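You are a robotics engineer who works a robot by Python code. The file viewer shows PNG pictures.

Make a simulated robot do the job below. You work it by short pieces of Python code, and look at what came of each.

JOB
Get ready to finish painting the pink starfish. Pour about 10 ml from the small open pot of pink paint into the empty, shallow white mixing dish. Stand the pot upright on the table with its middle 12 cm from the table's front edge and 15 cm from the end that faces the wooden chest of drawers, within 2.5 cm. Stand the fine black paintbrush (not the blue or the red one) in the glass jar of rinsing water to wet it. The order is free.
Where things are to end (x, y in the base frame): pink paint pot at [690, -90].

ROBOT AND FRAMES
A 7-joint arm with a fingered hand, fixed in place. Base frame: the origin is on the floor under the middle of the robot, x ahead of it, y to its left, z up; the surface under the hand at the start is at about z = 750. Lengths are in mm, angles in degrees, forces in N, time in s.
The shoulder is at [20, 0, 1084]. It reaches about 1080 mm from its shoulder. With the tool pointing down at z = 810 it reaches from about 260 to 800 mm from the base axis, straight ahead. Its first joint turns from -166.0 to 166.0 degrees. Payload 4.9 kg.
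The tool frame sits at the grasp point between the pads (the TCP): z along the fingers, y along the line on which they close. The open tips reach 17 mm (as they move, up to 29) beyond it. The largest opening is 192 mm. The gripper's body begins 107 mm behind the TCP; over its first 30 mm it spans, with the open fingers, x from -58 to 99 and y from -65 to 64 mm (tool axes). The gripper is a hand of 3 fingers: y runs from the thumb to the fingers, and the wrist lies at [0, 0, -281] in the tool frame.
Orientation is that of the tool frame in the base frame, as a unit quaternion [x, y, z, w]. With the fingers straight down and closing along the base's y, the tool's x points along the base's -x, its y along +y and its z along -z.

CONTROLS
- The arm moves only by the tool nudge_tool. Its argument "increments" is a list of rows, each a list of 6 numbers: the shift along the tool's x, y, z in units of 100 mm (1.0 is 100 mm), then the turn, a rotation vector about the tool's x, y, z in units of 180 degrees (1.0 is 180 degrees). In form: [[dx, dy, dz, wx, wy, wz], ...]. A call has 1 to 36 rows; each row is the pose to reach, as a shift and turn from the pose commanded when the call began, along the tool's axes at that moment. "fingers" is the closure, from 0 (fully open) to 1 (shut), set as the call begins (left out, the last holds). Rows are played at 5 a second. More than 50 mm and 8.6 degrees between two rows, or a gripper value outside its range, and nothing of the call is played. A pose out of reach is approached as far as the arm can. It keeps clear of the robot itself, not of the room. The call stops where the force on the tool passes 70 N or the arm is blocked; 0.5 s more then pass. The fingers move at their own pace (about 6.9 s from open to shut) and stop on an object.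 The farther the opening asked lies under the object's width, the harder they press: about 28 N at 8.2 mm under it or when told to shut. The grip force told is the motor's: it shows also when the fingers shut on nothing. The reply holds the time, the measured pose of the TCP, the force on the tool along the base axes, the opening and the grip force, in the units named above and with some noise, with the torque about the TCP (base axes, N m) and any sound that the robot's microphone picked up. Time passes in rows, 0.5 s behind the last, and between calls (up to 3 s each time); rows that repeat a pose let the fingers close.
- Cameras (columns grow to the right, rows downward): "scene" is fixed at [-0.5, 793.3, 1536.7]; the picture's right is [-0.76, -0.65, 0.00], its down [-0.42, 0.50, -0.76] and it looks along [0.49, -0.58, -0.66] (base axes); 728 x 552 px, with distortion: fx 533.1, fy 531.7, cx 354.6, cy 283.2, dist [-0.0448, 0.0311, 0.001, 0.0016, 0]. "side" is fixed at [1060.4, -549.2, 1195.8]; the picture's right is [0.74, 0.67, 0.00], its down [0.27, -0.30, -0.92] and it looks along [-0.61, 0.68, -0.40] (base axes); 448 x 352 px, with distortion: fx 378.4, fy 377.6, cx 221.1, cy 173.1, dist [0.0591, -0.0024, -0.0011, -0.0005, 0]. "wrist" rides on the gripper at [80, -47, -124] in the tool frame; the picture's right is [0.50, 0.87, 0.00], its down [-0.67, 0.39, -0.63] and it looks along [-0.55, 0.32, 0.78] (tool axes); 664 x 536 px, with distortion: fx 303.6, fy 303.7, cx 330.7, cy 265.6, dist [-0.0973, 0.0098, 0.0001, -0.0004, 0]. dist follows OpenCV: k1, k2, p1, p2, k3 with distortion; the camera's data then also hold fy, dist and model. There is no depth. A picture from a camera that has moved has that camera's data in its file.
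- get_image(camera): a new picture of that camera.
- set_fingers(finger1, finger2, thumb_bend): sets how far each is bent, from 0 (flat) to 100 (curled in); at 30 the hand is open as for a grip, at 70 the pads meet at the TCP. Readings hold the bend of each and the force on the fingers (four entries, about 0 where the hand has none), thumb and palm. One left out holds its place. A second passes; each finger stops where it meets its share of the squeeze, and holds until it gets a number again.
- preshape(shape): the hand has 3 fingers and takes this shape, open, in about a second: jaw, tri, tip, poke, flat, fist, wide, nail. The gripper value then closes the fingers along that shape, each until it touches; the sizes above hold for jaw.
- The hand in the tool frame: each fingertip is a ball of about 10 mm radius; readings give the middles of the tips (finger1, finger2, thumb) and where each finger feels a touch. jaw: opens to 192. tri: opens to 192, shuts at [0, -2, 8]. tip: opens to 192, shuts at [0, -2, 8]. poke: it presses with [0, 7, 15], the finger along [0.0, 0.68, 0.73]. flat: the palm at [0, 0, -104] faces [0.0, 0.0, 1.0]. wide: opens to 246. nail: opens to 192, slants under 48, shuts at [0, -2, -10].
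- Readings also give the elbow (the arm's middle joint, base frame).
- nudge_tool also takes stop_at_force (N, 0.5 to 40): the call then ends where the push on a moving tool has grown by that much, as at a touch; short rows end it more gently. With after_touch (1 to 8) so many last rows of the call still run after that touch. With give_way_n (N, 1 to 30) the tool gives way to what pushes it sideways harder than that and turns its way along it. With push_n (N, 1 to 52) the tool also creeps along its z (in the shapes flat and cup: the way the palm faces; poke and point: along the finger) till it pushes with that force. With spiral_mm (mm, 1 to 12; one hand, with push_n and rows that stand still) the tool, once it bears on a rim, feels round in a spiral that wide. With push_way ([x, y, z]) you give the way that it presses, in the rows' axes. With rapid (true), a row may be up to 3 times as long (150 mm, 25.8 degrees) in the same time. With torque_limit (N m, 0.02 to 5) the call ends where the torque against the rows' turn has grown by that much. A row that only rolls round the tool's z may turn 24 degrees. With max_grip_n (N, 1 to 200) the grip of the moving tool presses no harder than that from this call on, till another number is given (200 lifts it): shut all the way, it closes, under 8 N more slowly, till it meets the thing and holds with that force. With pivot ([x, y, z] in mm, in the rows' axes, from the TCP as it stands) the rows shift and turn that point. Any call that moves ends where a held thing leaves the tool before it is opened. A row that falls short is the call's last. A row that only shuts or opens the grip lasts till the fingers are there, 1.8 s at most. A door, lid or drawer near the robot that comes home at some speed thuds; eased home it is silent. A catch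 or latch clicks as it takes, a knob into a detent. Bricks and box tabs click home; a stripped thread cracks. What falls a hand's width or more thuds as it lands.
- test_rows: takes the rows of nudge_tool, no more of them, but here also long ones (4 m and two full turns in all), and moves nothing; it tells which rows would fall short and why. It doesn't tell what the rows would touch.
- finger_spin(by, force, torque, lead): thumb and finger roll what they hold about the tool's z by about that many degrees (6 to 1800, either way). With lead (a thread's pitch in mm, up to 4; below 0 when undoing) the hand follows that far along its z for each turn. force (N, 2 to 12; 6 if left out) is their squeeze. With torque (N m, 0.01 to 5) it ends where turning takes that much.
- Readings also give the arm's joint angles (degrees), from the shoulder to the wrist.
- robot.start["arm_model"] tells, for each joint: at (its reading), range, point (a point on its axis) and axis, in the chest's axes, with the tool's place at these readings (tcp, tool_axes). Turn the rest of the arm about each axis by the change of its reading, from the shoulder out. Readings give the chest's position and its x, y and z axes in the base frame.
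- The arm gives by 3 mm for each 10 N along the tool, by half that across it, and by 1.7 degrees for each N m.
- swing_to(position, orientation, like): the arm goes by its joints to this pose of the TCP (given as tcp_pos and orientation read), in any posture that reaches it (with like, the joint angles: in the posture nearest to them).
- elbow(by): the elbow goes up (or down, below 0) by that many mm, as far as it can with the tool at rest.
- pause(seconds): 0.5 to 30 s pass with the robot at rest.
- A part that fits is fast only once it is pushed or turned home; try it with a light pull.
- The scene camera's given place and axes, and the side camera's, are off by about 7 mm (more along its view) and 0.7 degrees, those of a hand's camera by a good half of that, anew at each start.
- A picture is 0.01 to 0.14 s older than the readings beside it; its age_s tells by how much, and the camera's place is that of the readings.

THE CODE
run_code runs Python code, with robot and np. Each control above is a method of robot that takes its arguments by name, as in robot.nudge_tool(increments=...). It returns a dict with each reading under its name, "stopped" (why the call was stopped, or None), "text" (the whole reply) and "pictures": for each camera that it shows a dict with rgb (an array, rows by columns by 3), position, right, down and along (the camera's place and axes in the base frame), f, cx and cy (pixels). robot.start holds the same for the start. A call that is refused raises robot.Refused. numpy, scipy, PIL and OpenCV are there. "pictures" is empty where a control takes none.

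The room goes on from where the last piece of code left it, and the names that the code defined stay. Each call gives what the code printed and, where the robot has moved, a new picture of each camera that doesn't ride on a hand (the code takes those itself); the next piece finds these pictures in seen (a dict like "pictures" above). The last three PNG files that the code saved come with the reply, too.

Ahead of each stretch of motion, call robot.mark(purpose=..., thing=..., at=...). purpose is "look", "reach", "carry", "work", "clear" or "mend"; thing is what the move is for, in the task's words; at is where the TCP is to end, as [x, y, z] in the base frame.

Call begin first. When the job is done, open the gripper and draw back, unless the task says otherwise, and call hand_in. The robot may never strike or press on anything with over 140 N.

Request:
begin()

```text
The code runs in /workdir/runs/start0.
time: 0.0
tcp_pos: [525.7, 104.6, 1087.8]
orientation: [0.0, 1.0, 0.0, 0.0]
force: [-0.1, -0.1, 0.2]
wrist_torque: [-0.01, -0.02, 0.0]
finger_gap: 191.9
finger_force: 0.1
shape: jaw
bend: [30.0, 30.0, 30.0]
finger forces: [0.0, 0.0, 0.1, 0.0, 0.0, 0.1]
fingertips: [[91.3, 52.8, 8.9], [-91.3, 53.6, 7.9], [0.9, -105.6, 8.0]]
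joint angles: [-19.3, 3.8, 9.9, 90.1, 0.0, 76.3, -70.7]
elbow: [111.3, 31.0, 1428.7]
chest position: [0.6, 0.9, 1083.8]
chest axes: [[1.0, 0.0004, -0.0001], [-0.0004, 1.0, 0.0], [0.0001, 0.0, 1.0]]
at 0 s; pictures: scene, side
```

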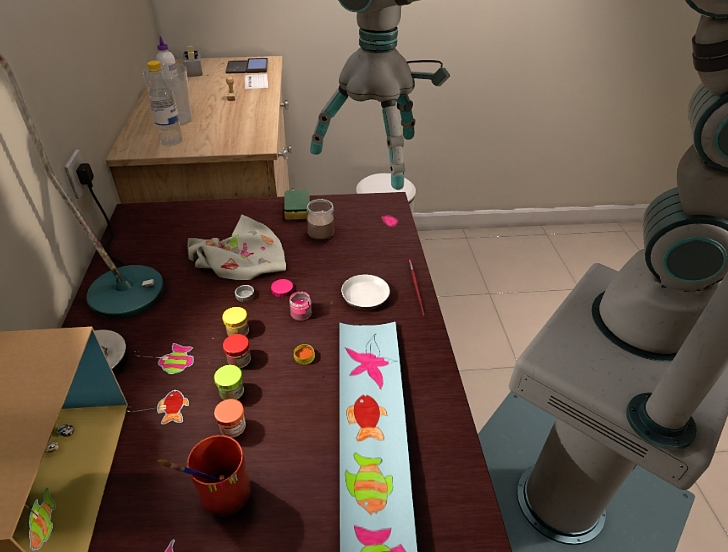

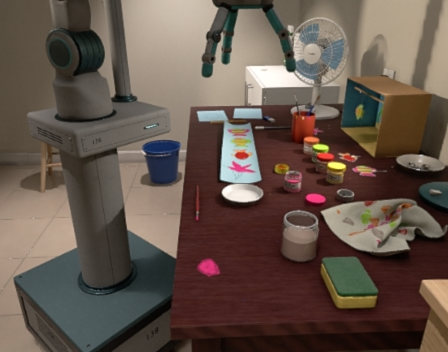

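```python
from PIL import Image
import cv2
print(robot.start.keys())
print(robot.start['arm_model'])
P={}
for c in ['scene','side','wrist']:
    r=robot.get_image(camera=c)
    P[c]=r['pictures'][c]
    print({k:v for k,v in P[c].items() if k!='rgb'})
def up(p,name,s=2,box=None):
    a=p['rgb'] if isinstance(p,dict) else p
    a=np.asarray(a).astype(np.uint8)
    if box: a=a[box[1]:box[3],box[0]:box[2]]
    Image.fromarray(cv2.resize(a,None,fx=s,fy=s,interpolation=cv2.INTER_CUBIC)).save(name)
up(P['scene'],'a.png',2);up(P['side'],'b.png',3);up(P['wrist'],'c.png',2)
```

```text
dict_keys(['stopped', 'text', 'time', 'tcp_pos', 'orientation', 'force', 'wrist_torque', 'finger_gap', 'finger_force', 'shape', 'bend', 'finger forces', 'fingertips', 'joint angles', 'elbow', 'chest position', 'chest axes', 'pictures', 'arm_model'])
{'at': [-19.31, 3.76, 9.88, 90.09, -0.01, 76.26, -70.71], 'range': [[-164.0, 164.0], [-84.0, 118.0], [-26.0, 95.0], [2.0, 147.0], [-164.0, 164.0], [-115.0, 115.0], [-172.0, 172.0]], 'point': [[20.0, 0.0, -173.2], [19.9, -0.1, 0.2], [31.1, 3.9, 180.7], [107.7, 30.7, 347.1], [240.2, 77.1, 353.6], [525.3, 104.8, 285.6], [525.4, 104.8, 215.6]], 'axis': [[0.0001, 0.0, -1.0], [-0.3307, 0.9437, 0.0], [-0.3307, 0.9437, 0.0], [-0.3307, 0.9437, 0.0], [0.9167, 0.3213, -0.2374], [-0.3308, 0.9437, -0.0001], [0.0001, 0.0, -1.0]], 'slides': [False, False, False, False, False, False, False], 'tcp': [525.4, 104.8, 4.5], 'tool_axes': [[-1.0, -0.0004, -0.0001], [-0.0004, 1.0, 0.0], [0.0001, 0.0, -1.0]]}
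{'position': array([-5.0000e-01,  7.9330e+02,  1.5367e+03]), 'right': array([-0.7621, -0.6475,  0.    ]), 'down': array([-0.4242,  0.4993, -0.7555]), 'along': array([ 0.4891, -0.5757, -0.6552]), 'f': 533.1, 'cx': 354.6, 'cy': 283.2, 'fy': 531.7, 'dist': array([-0.0448,  0.0311,  0.001 ,  0.0016,  0.    ]), 'model': 'radial', 'age_s': 0.123}
{'position': array([1060.4, -549.2, 1195.8]), 'right': array([0.7424, 0.67  , 0.    ]), 'down': array([ 0.2675, -0.2964, -0.9169]), 'along': array([-0.6143,  0.6807, -0.3992]), 'f': 378.4, 'cx': 221.1, 'cy': 173.1, 'fy': 377.6, 'dist': array([ 0.0591, -0.0024, -0.0011, -0.0005,  0.    ]), 'model': 'radial', 'age_s': 0.116}
{'position': array([ 446. ,   58.3, 1211.8]), 'right': array([-0.5005,  0.8657, -0.001 ]), 'down': array([0.6709, 0.3886, 0.6317]), 'along': array([ 0.5473,  0.3155, -0.7753]), 'f': 303.6, 'cx': 330.7, 'cy': 265.6, 'fy': 303.7, 'dist': array([-0.0973,  0.0098,  0.0001, -0.0004,  0.    ]), 'model': 'radial', 'age_s': 0.11}
at 0 s; pictures: a.png, b.png, c.png
```

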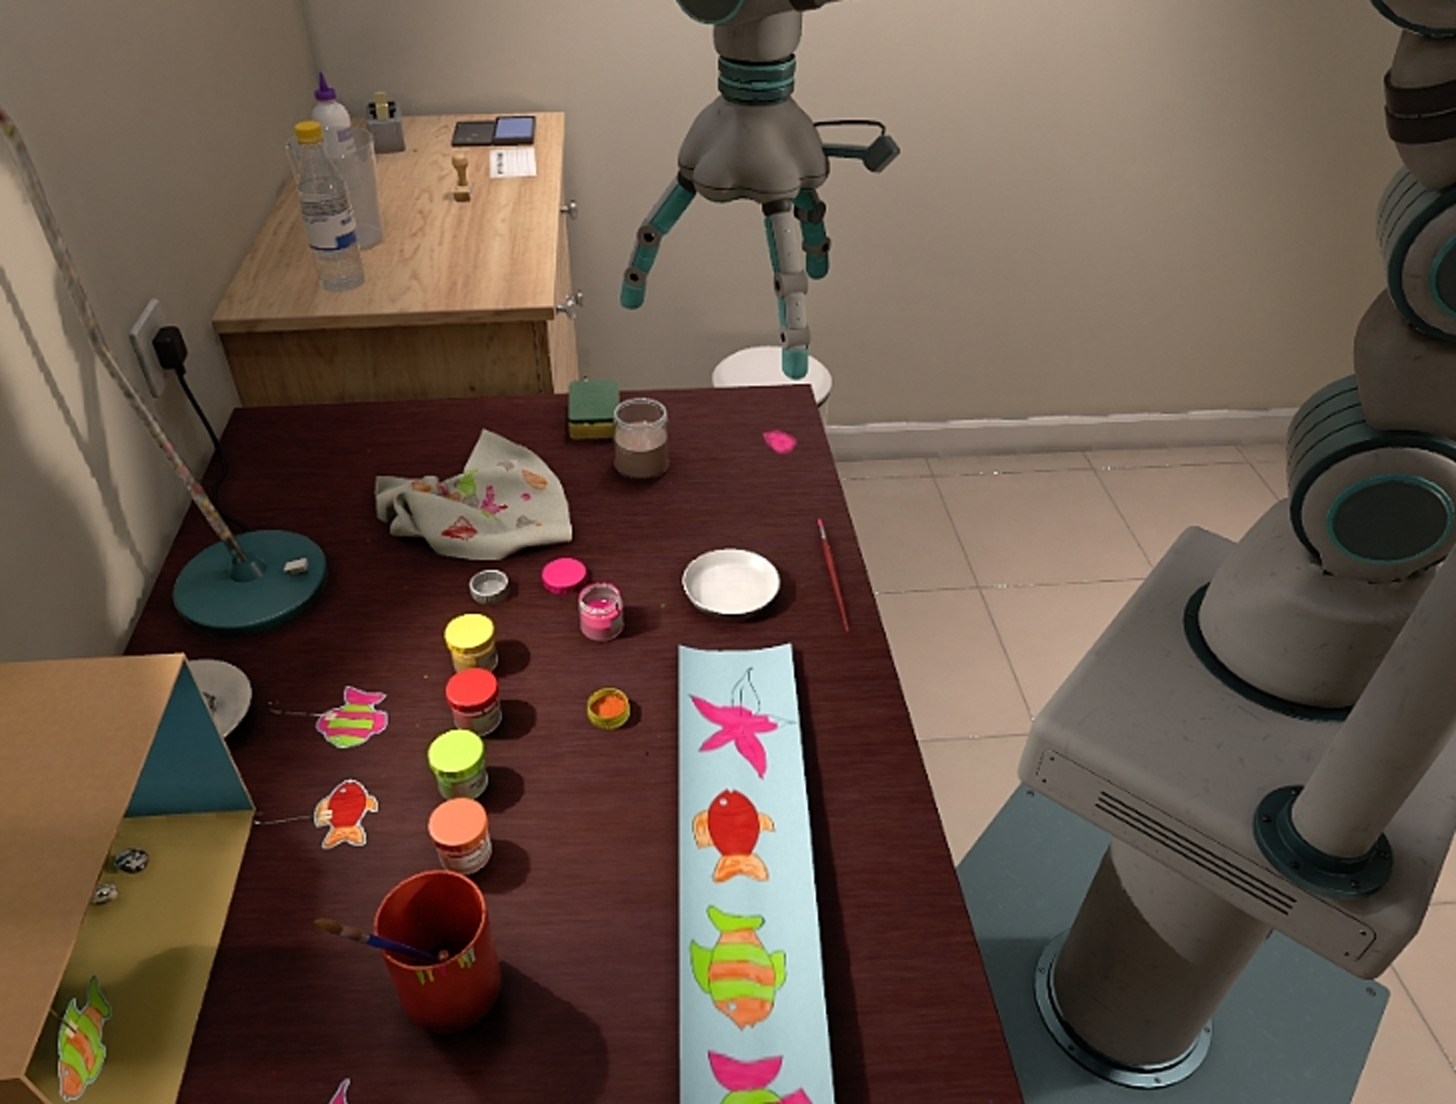

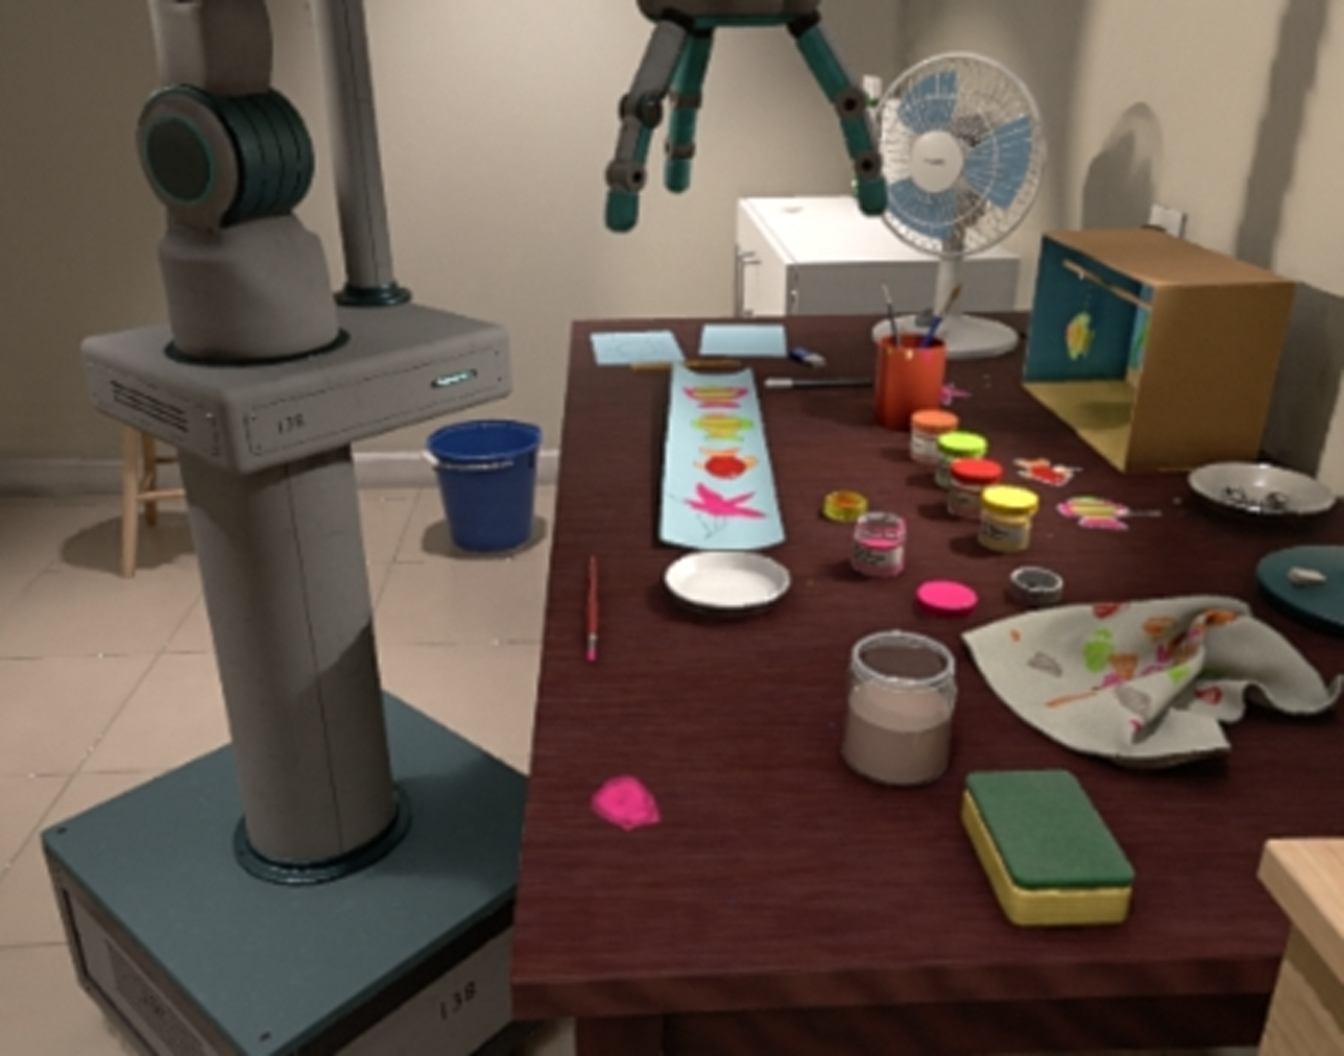

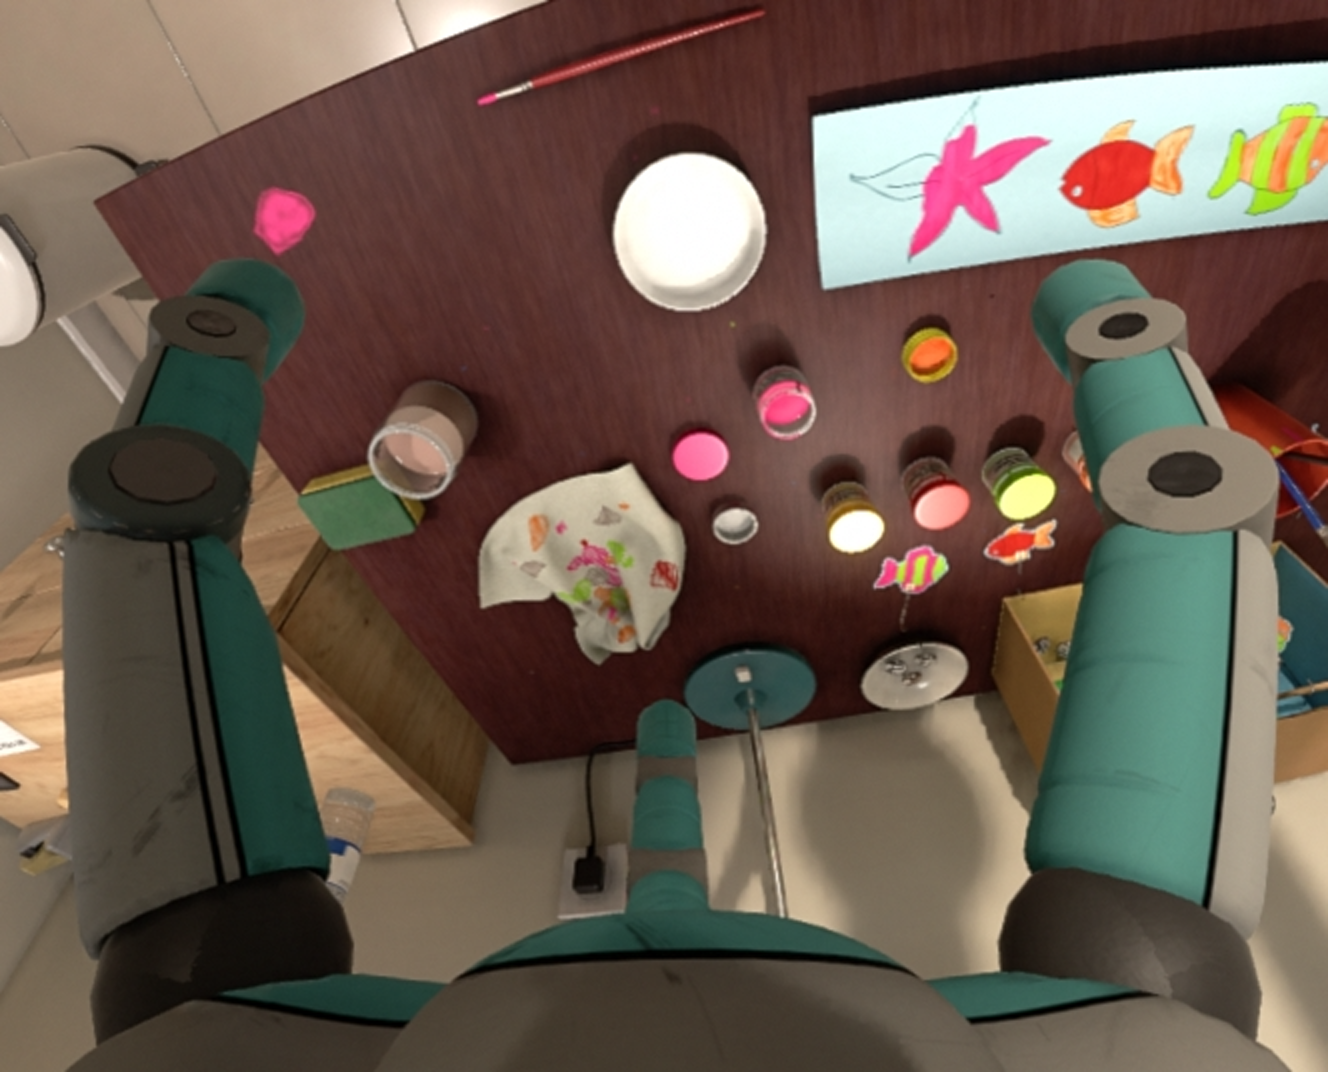

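```python
from scipy.spatial.transform import Rotation as Rot
from scipy.optimize import least_squares
np.set_printoptions(precision=1,suppress=True,linewidth=160)
def grab(c,n=1):
    acc=None
    for i in range(n):
        p=robot.get_image(camera=c)['pictures'][c]
        a=np.asarray(p['rgb']).astype(float)
        acc=a if acc is None else acc+a
    p=dict(p);p['rgb']=acc/n
    return p
def K(p): return np.array([[p['f'],0,p['cx']],[0,p['fy'],p['cy']],[0,0,1.]])
def RC(p): return np.array([p['right'],p['down'],p['along']],float)
def ray(p,uv):
    x=cv2.undistortPointsIter(np.array([[uv]],float),K(p),np.array(p['dist'],float),None,None,(3,100,1e-9))[0,0]
    d=RC(p).T@np.array([x[0],x[1],1]);return d/np.linalg.norm(d)
def onz(p,uv,z=750):
    d=ray(p,uv);o=np.array(p['position']);return o+d*(z-o[2])/d[2]
def proj(p,X):
    X=np.atleast_2d(np.array(X,float));Y=(X-np.array(p['position']))@RC(p).T
    return cv2.projectPoints(Y,np.zeros(3),np.zeros(3),K(p),np.array(p['dist'],float))[0][:,0]
def tri(*obs):
    A=np.zeros((3,3));b=np.zeros(3)
    for p,uv in obs:
        d=ray(p,uv);M=np.eye(3)-np.outer(d,d);A+=M;b+=M@np.array(p['position'])
    X=np.linalg.solve(A,b)
    return X,[proj(p,X)[0]-np.array(uv) for p,uv in obs]
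def crop(p,box,s,name=None,gamma=1.0,grid=10,pts=None):
    a=np.clip(np.asarray(p['rgb'],float),0,255)[box[1]:box[3],box[0]:box[2]]
    a=255*(a/255)**gamma
    a=np.clip(cv2.resize(a.astype(np.float32),None,fx=s,fy=s,interpolation=cv2.INTER_CUBIC),0,255).astype(np.uint8).copy()
    if grid:
        for u in range((box[0]//grid+1)*grid,box[2],grid):
            x=int((u-box[0]+.5)*s);cv2.line(a,(x,0),(x,8),(255,255,0),1);cv2.putText(a,str(u),(x-12,20),0,.4,(255,255,0),1)
        for v in range((box[1]//grid+1)*grid,box[3],grid):
            y=int((v-box[1]+.5)*s);cv2.line(a,(0,y),(8,y),(255,255,0),1);cv2.putText(a,str(v),(10,y+4),0,.4,(255,255,0),1)
    if pts is not None:
        for u,v in pts:
            cv2.circle(a,(int((u-box[0]+.5)*s),int((v-box[1]+.5)*s)),1,(0,255,0),-1)
    if name: Image.fromarray(a).save(name)
    return a
r=robot.get_image(camera='side');print(r['time'] if 'time' in r else r.keys())
S0=grab('scene',6);D0=grab('side',6);W0=grab('wrist',6)
r=robot.get_image(camera='side');print(r['text'])
crop(D0,(190,80,350,170),8,'a.png',.7)
crop(S0,(140,410,290,552),7,'b.png',.7)
crop(W0,(580,170,664,290),8,'c.png',.7)
```

```text
dict_keys(['stopped', 'text', 'taken', 'pictures'])
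taken
at 0 s; pictures: a.png, b.png, c.png
```

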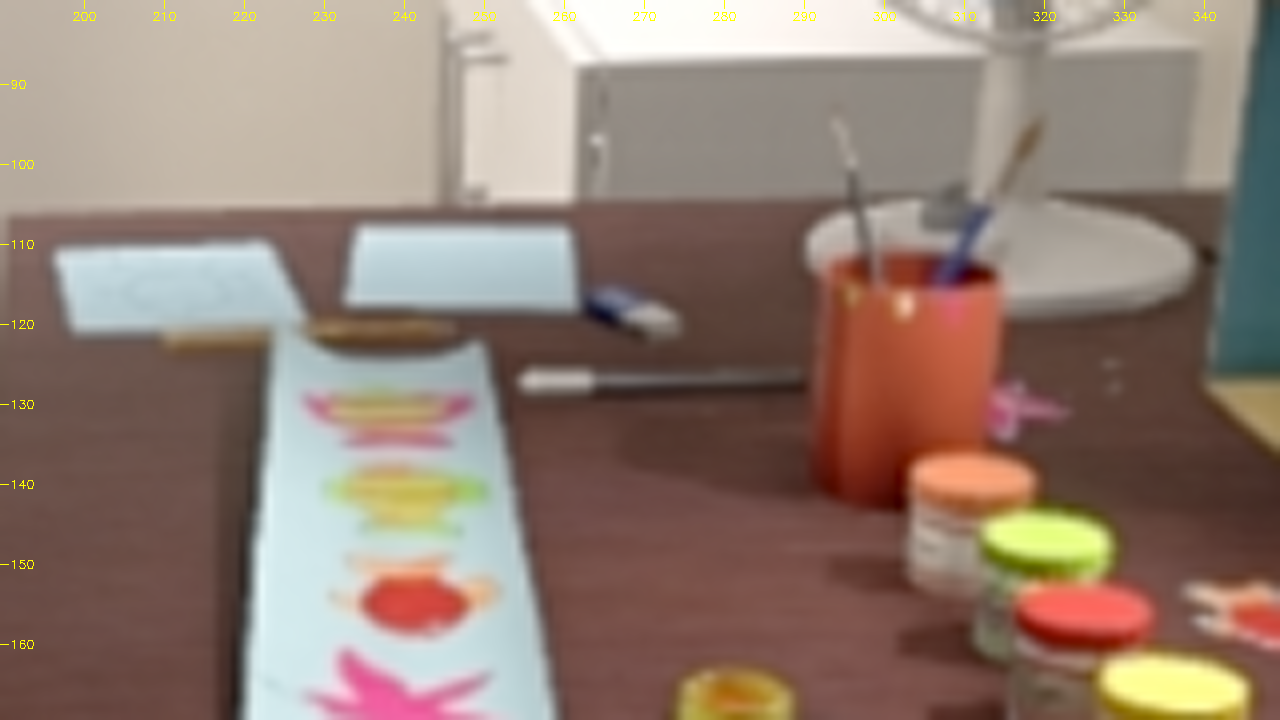

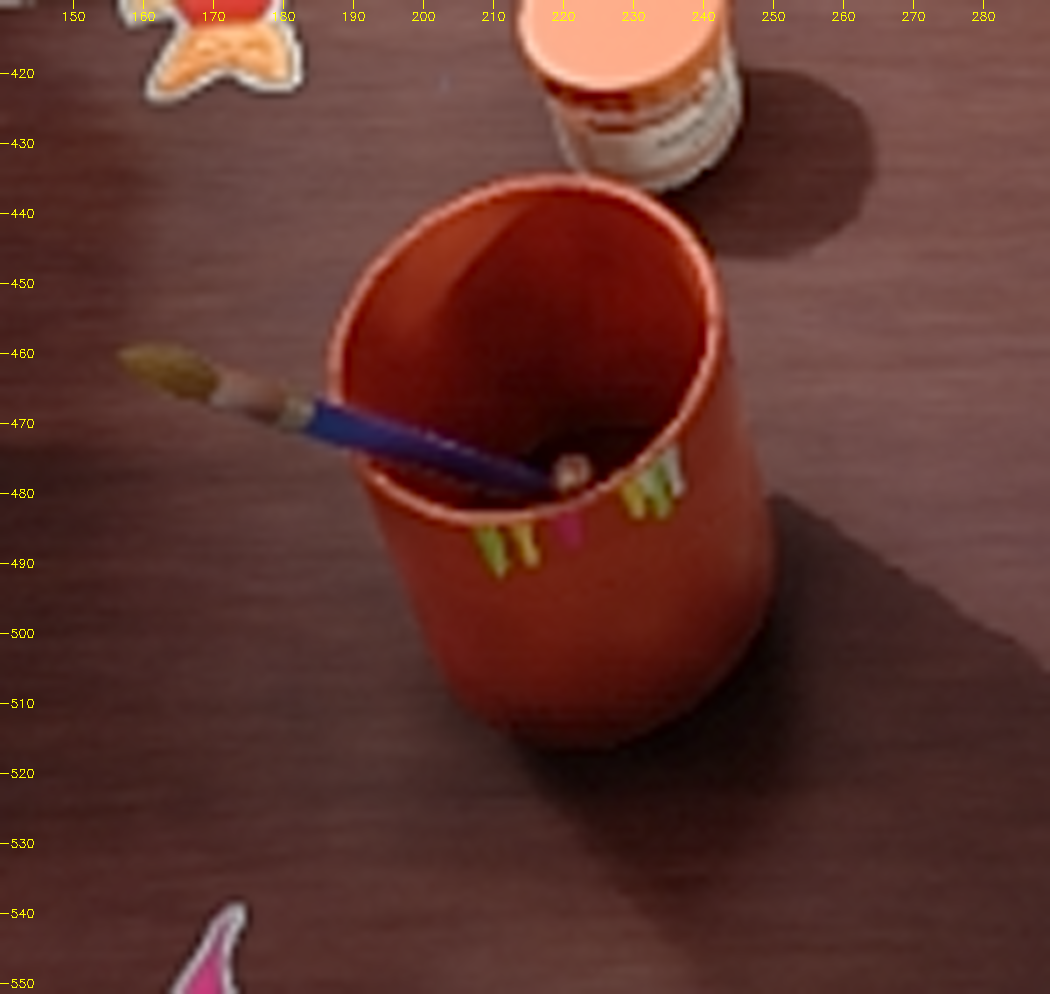

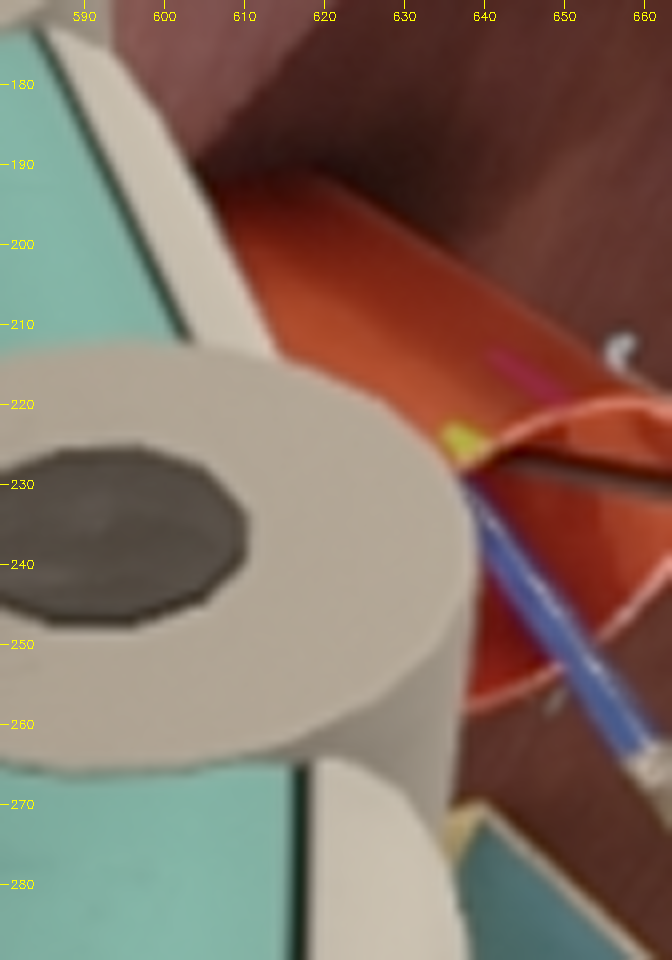

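```python
crop(S0,(210,180,430,380),6,'a.png',.8)
crop(D0,(180,150,390,320),6,'b.png',.8)
crop(W0,(290,60,490,290),6,'c.png',.8)
```

```text
at 0 s; pictures: a.png, b.png, c.png
```

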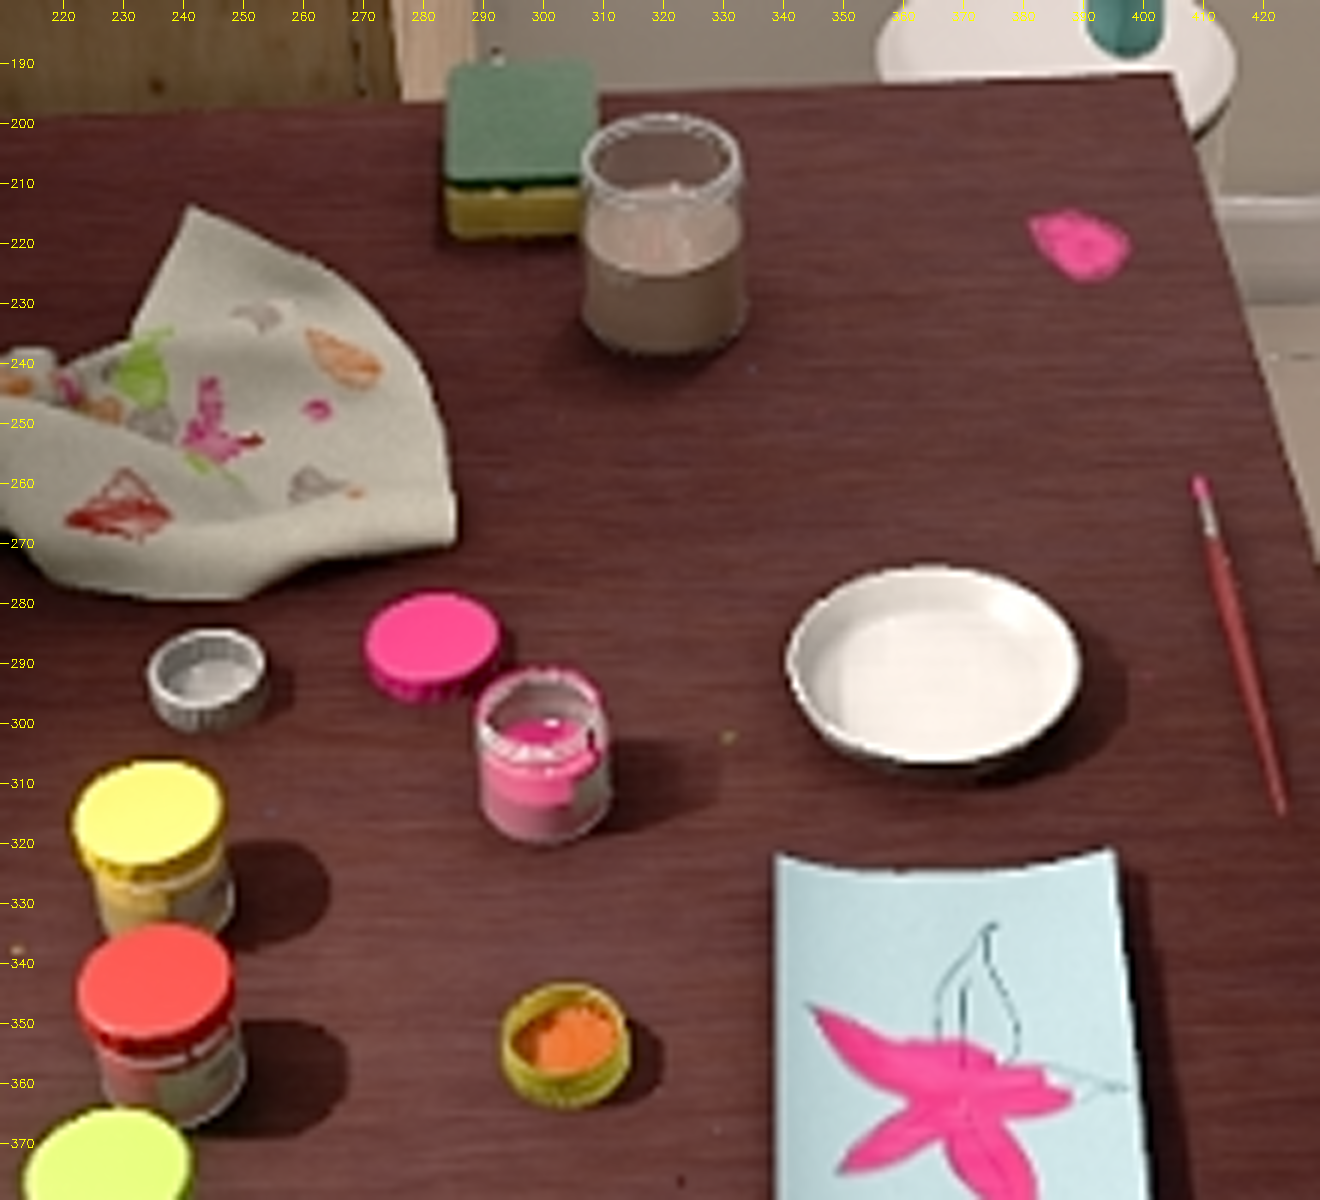

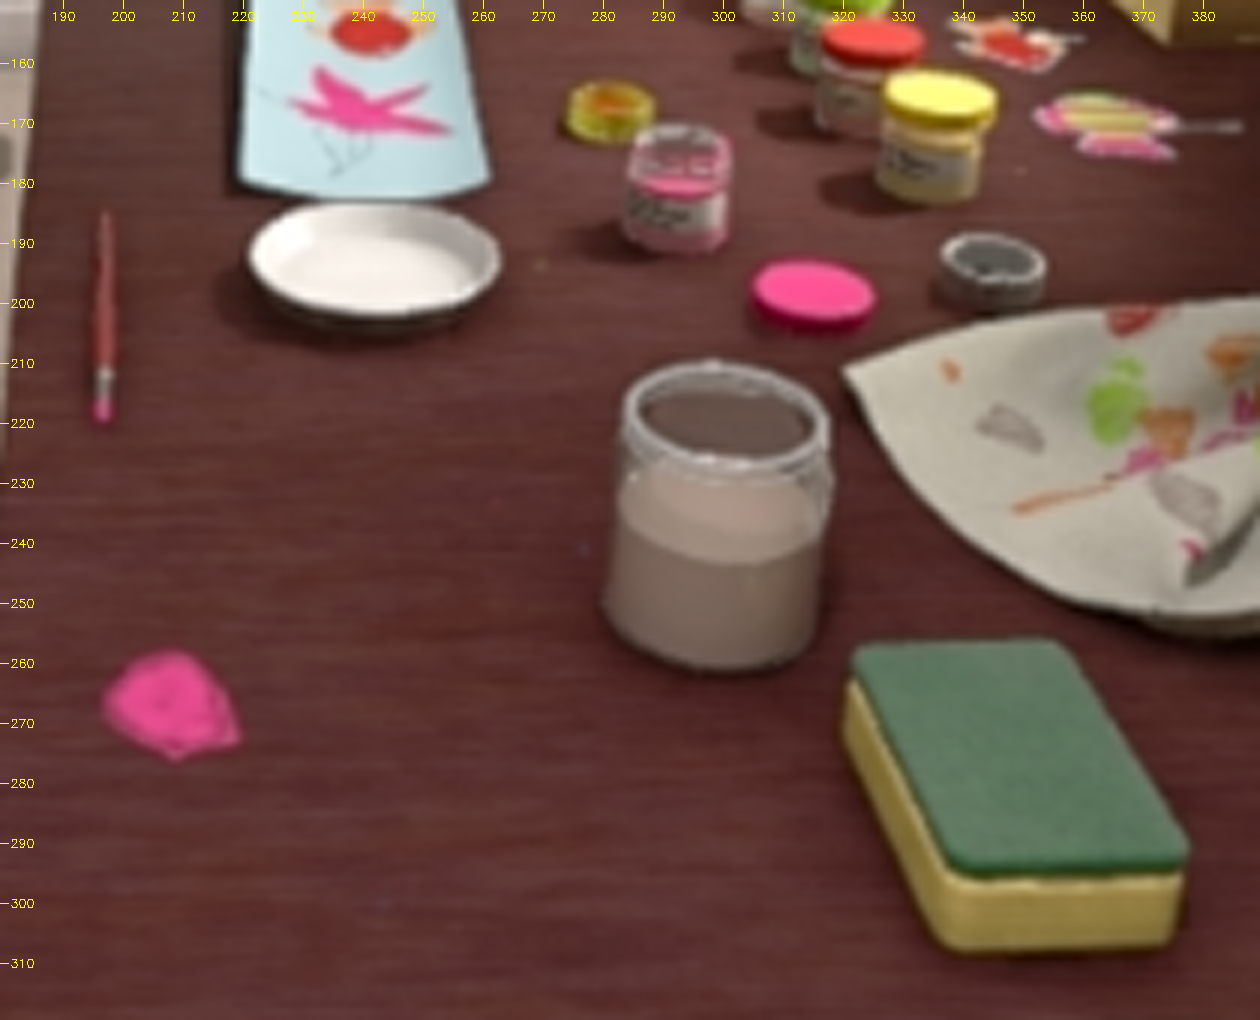

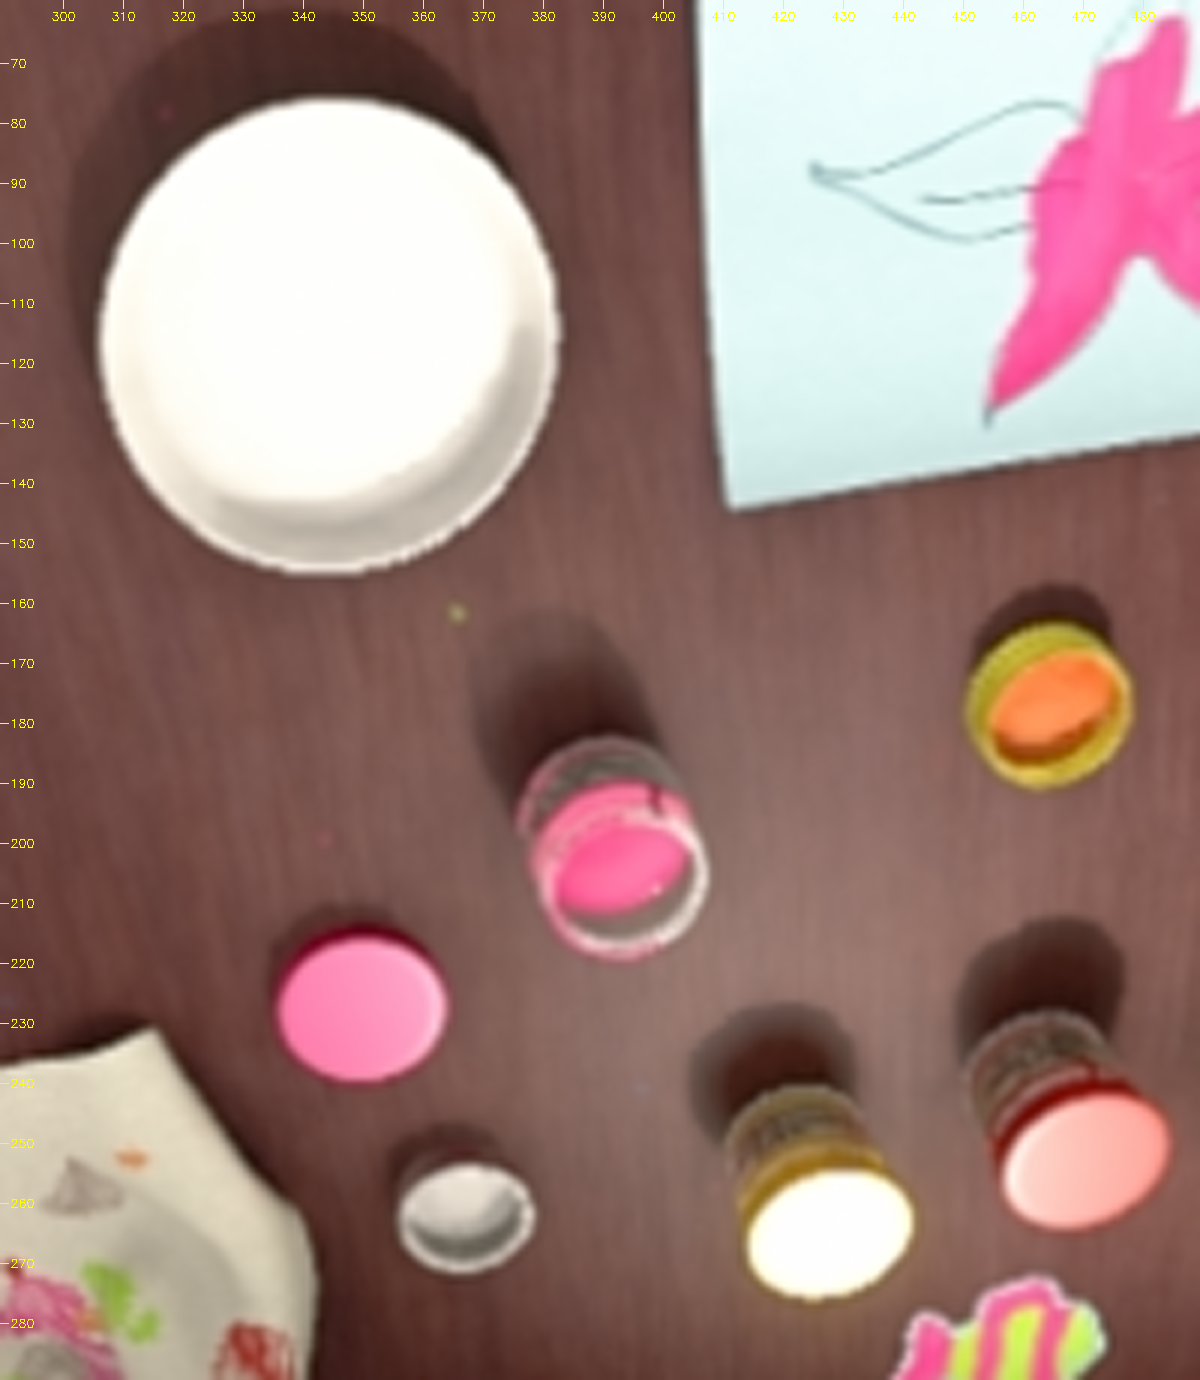

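```python
crop(S0,(290,90,450,200),7,'a.png',.8)
crop(D0,(180,0,320,90),8,'b.png',.8)
crop(W0,(30,0,400,290),4,'c.png',.8,grid=20)
```

```text
at 0 s; pictures: a.png, b.png, c.png
```

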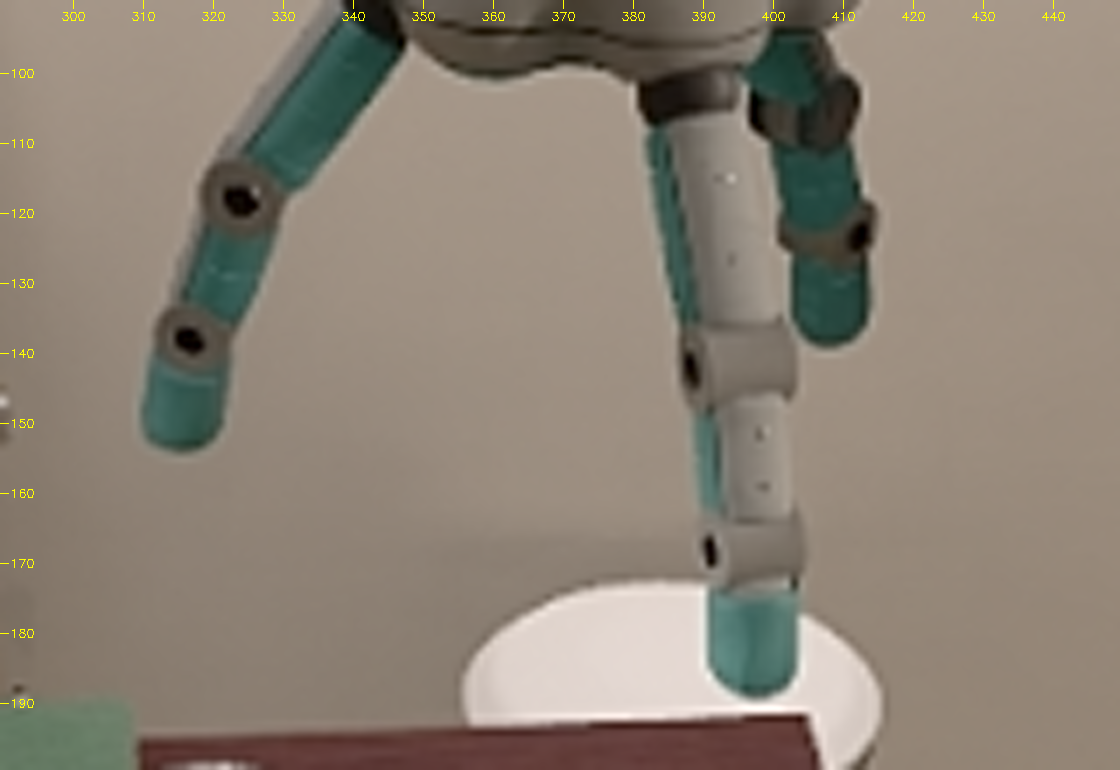

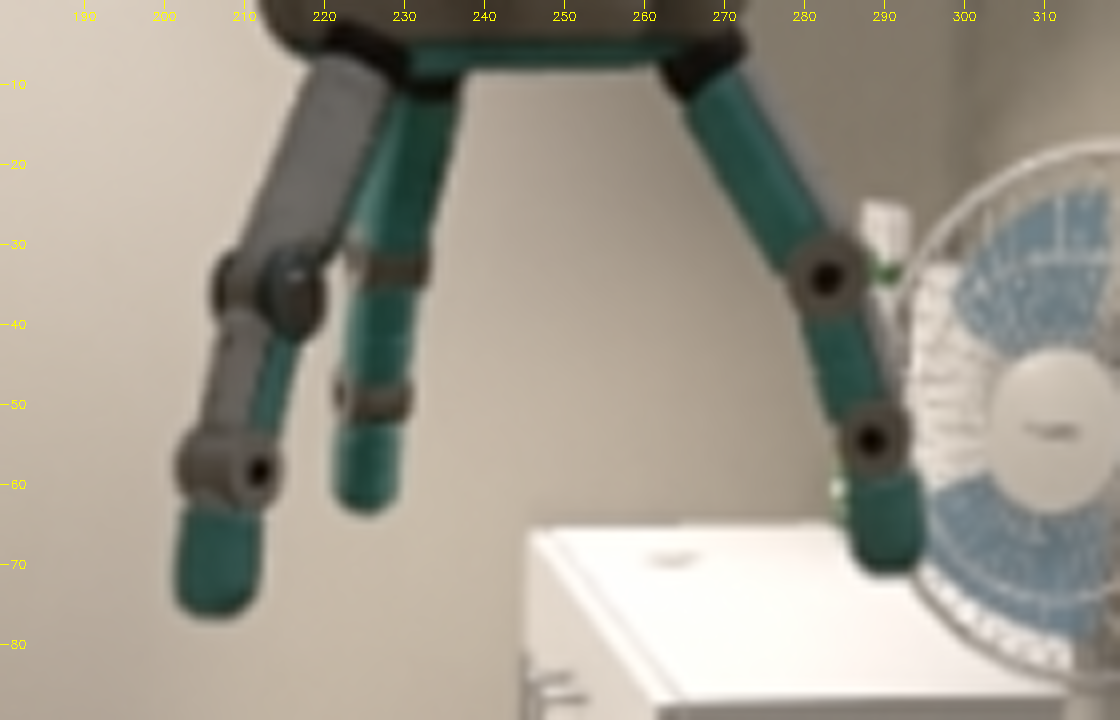

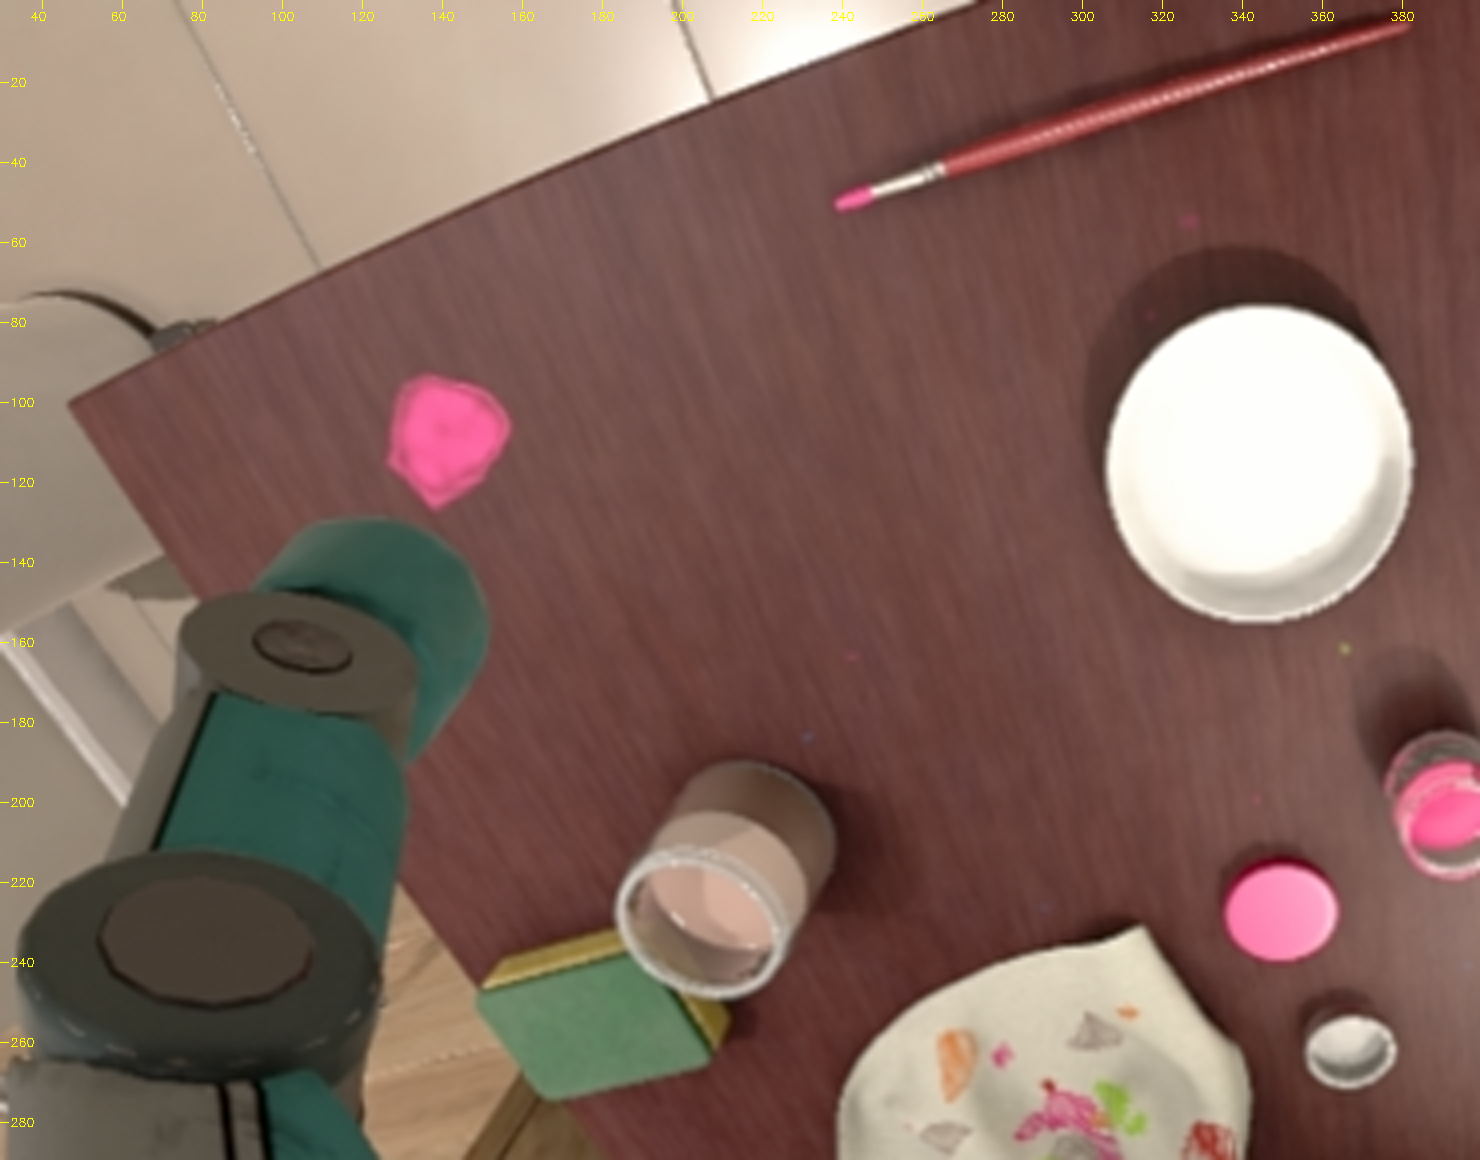

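```python
crop(S0,(130,300,430,552),5,'a.png',.8,grid=20)
crop(D0,(160,290,300,352),8,'b.png',.6)
crop(W0,(420,20,664,320),4,'c.png',.8,grid=20)
```

```text
at 0 s; pictures: a.png, b.png, c.png
```

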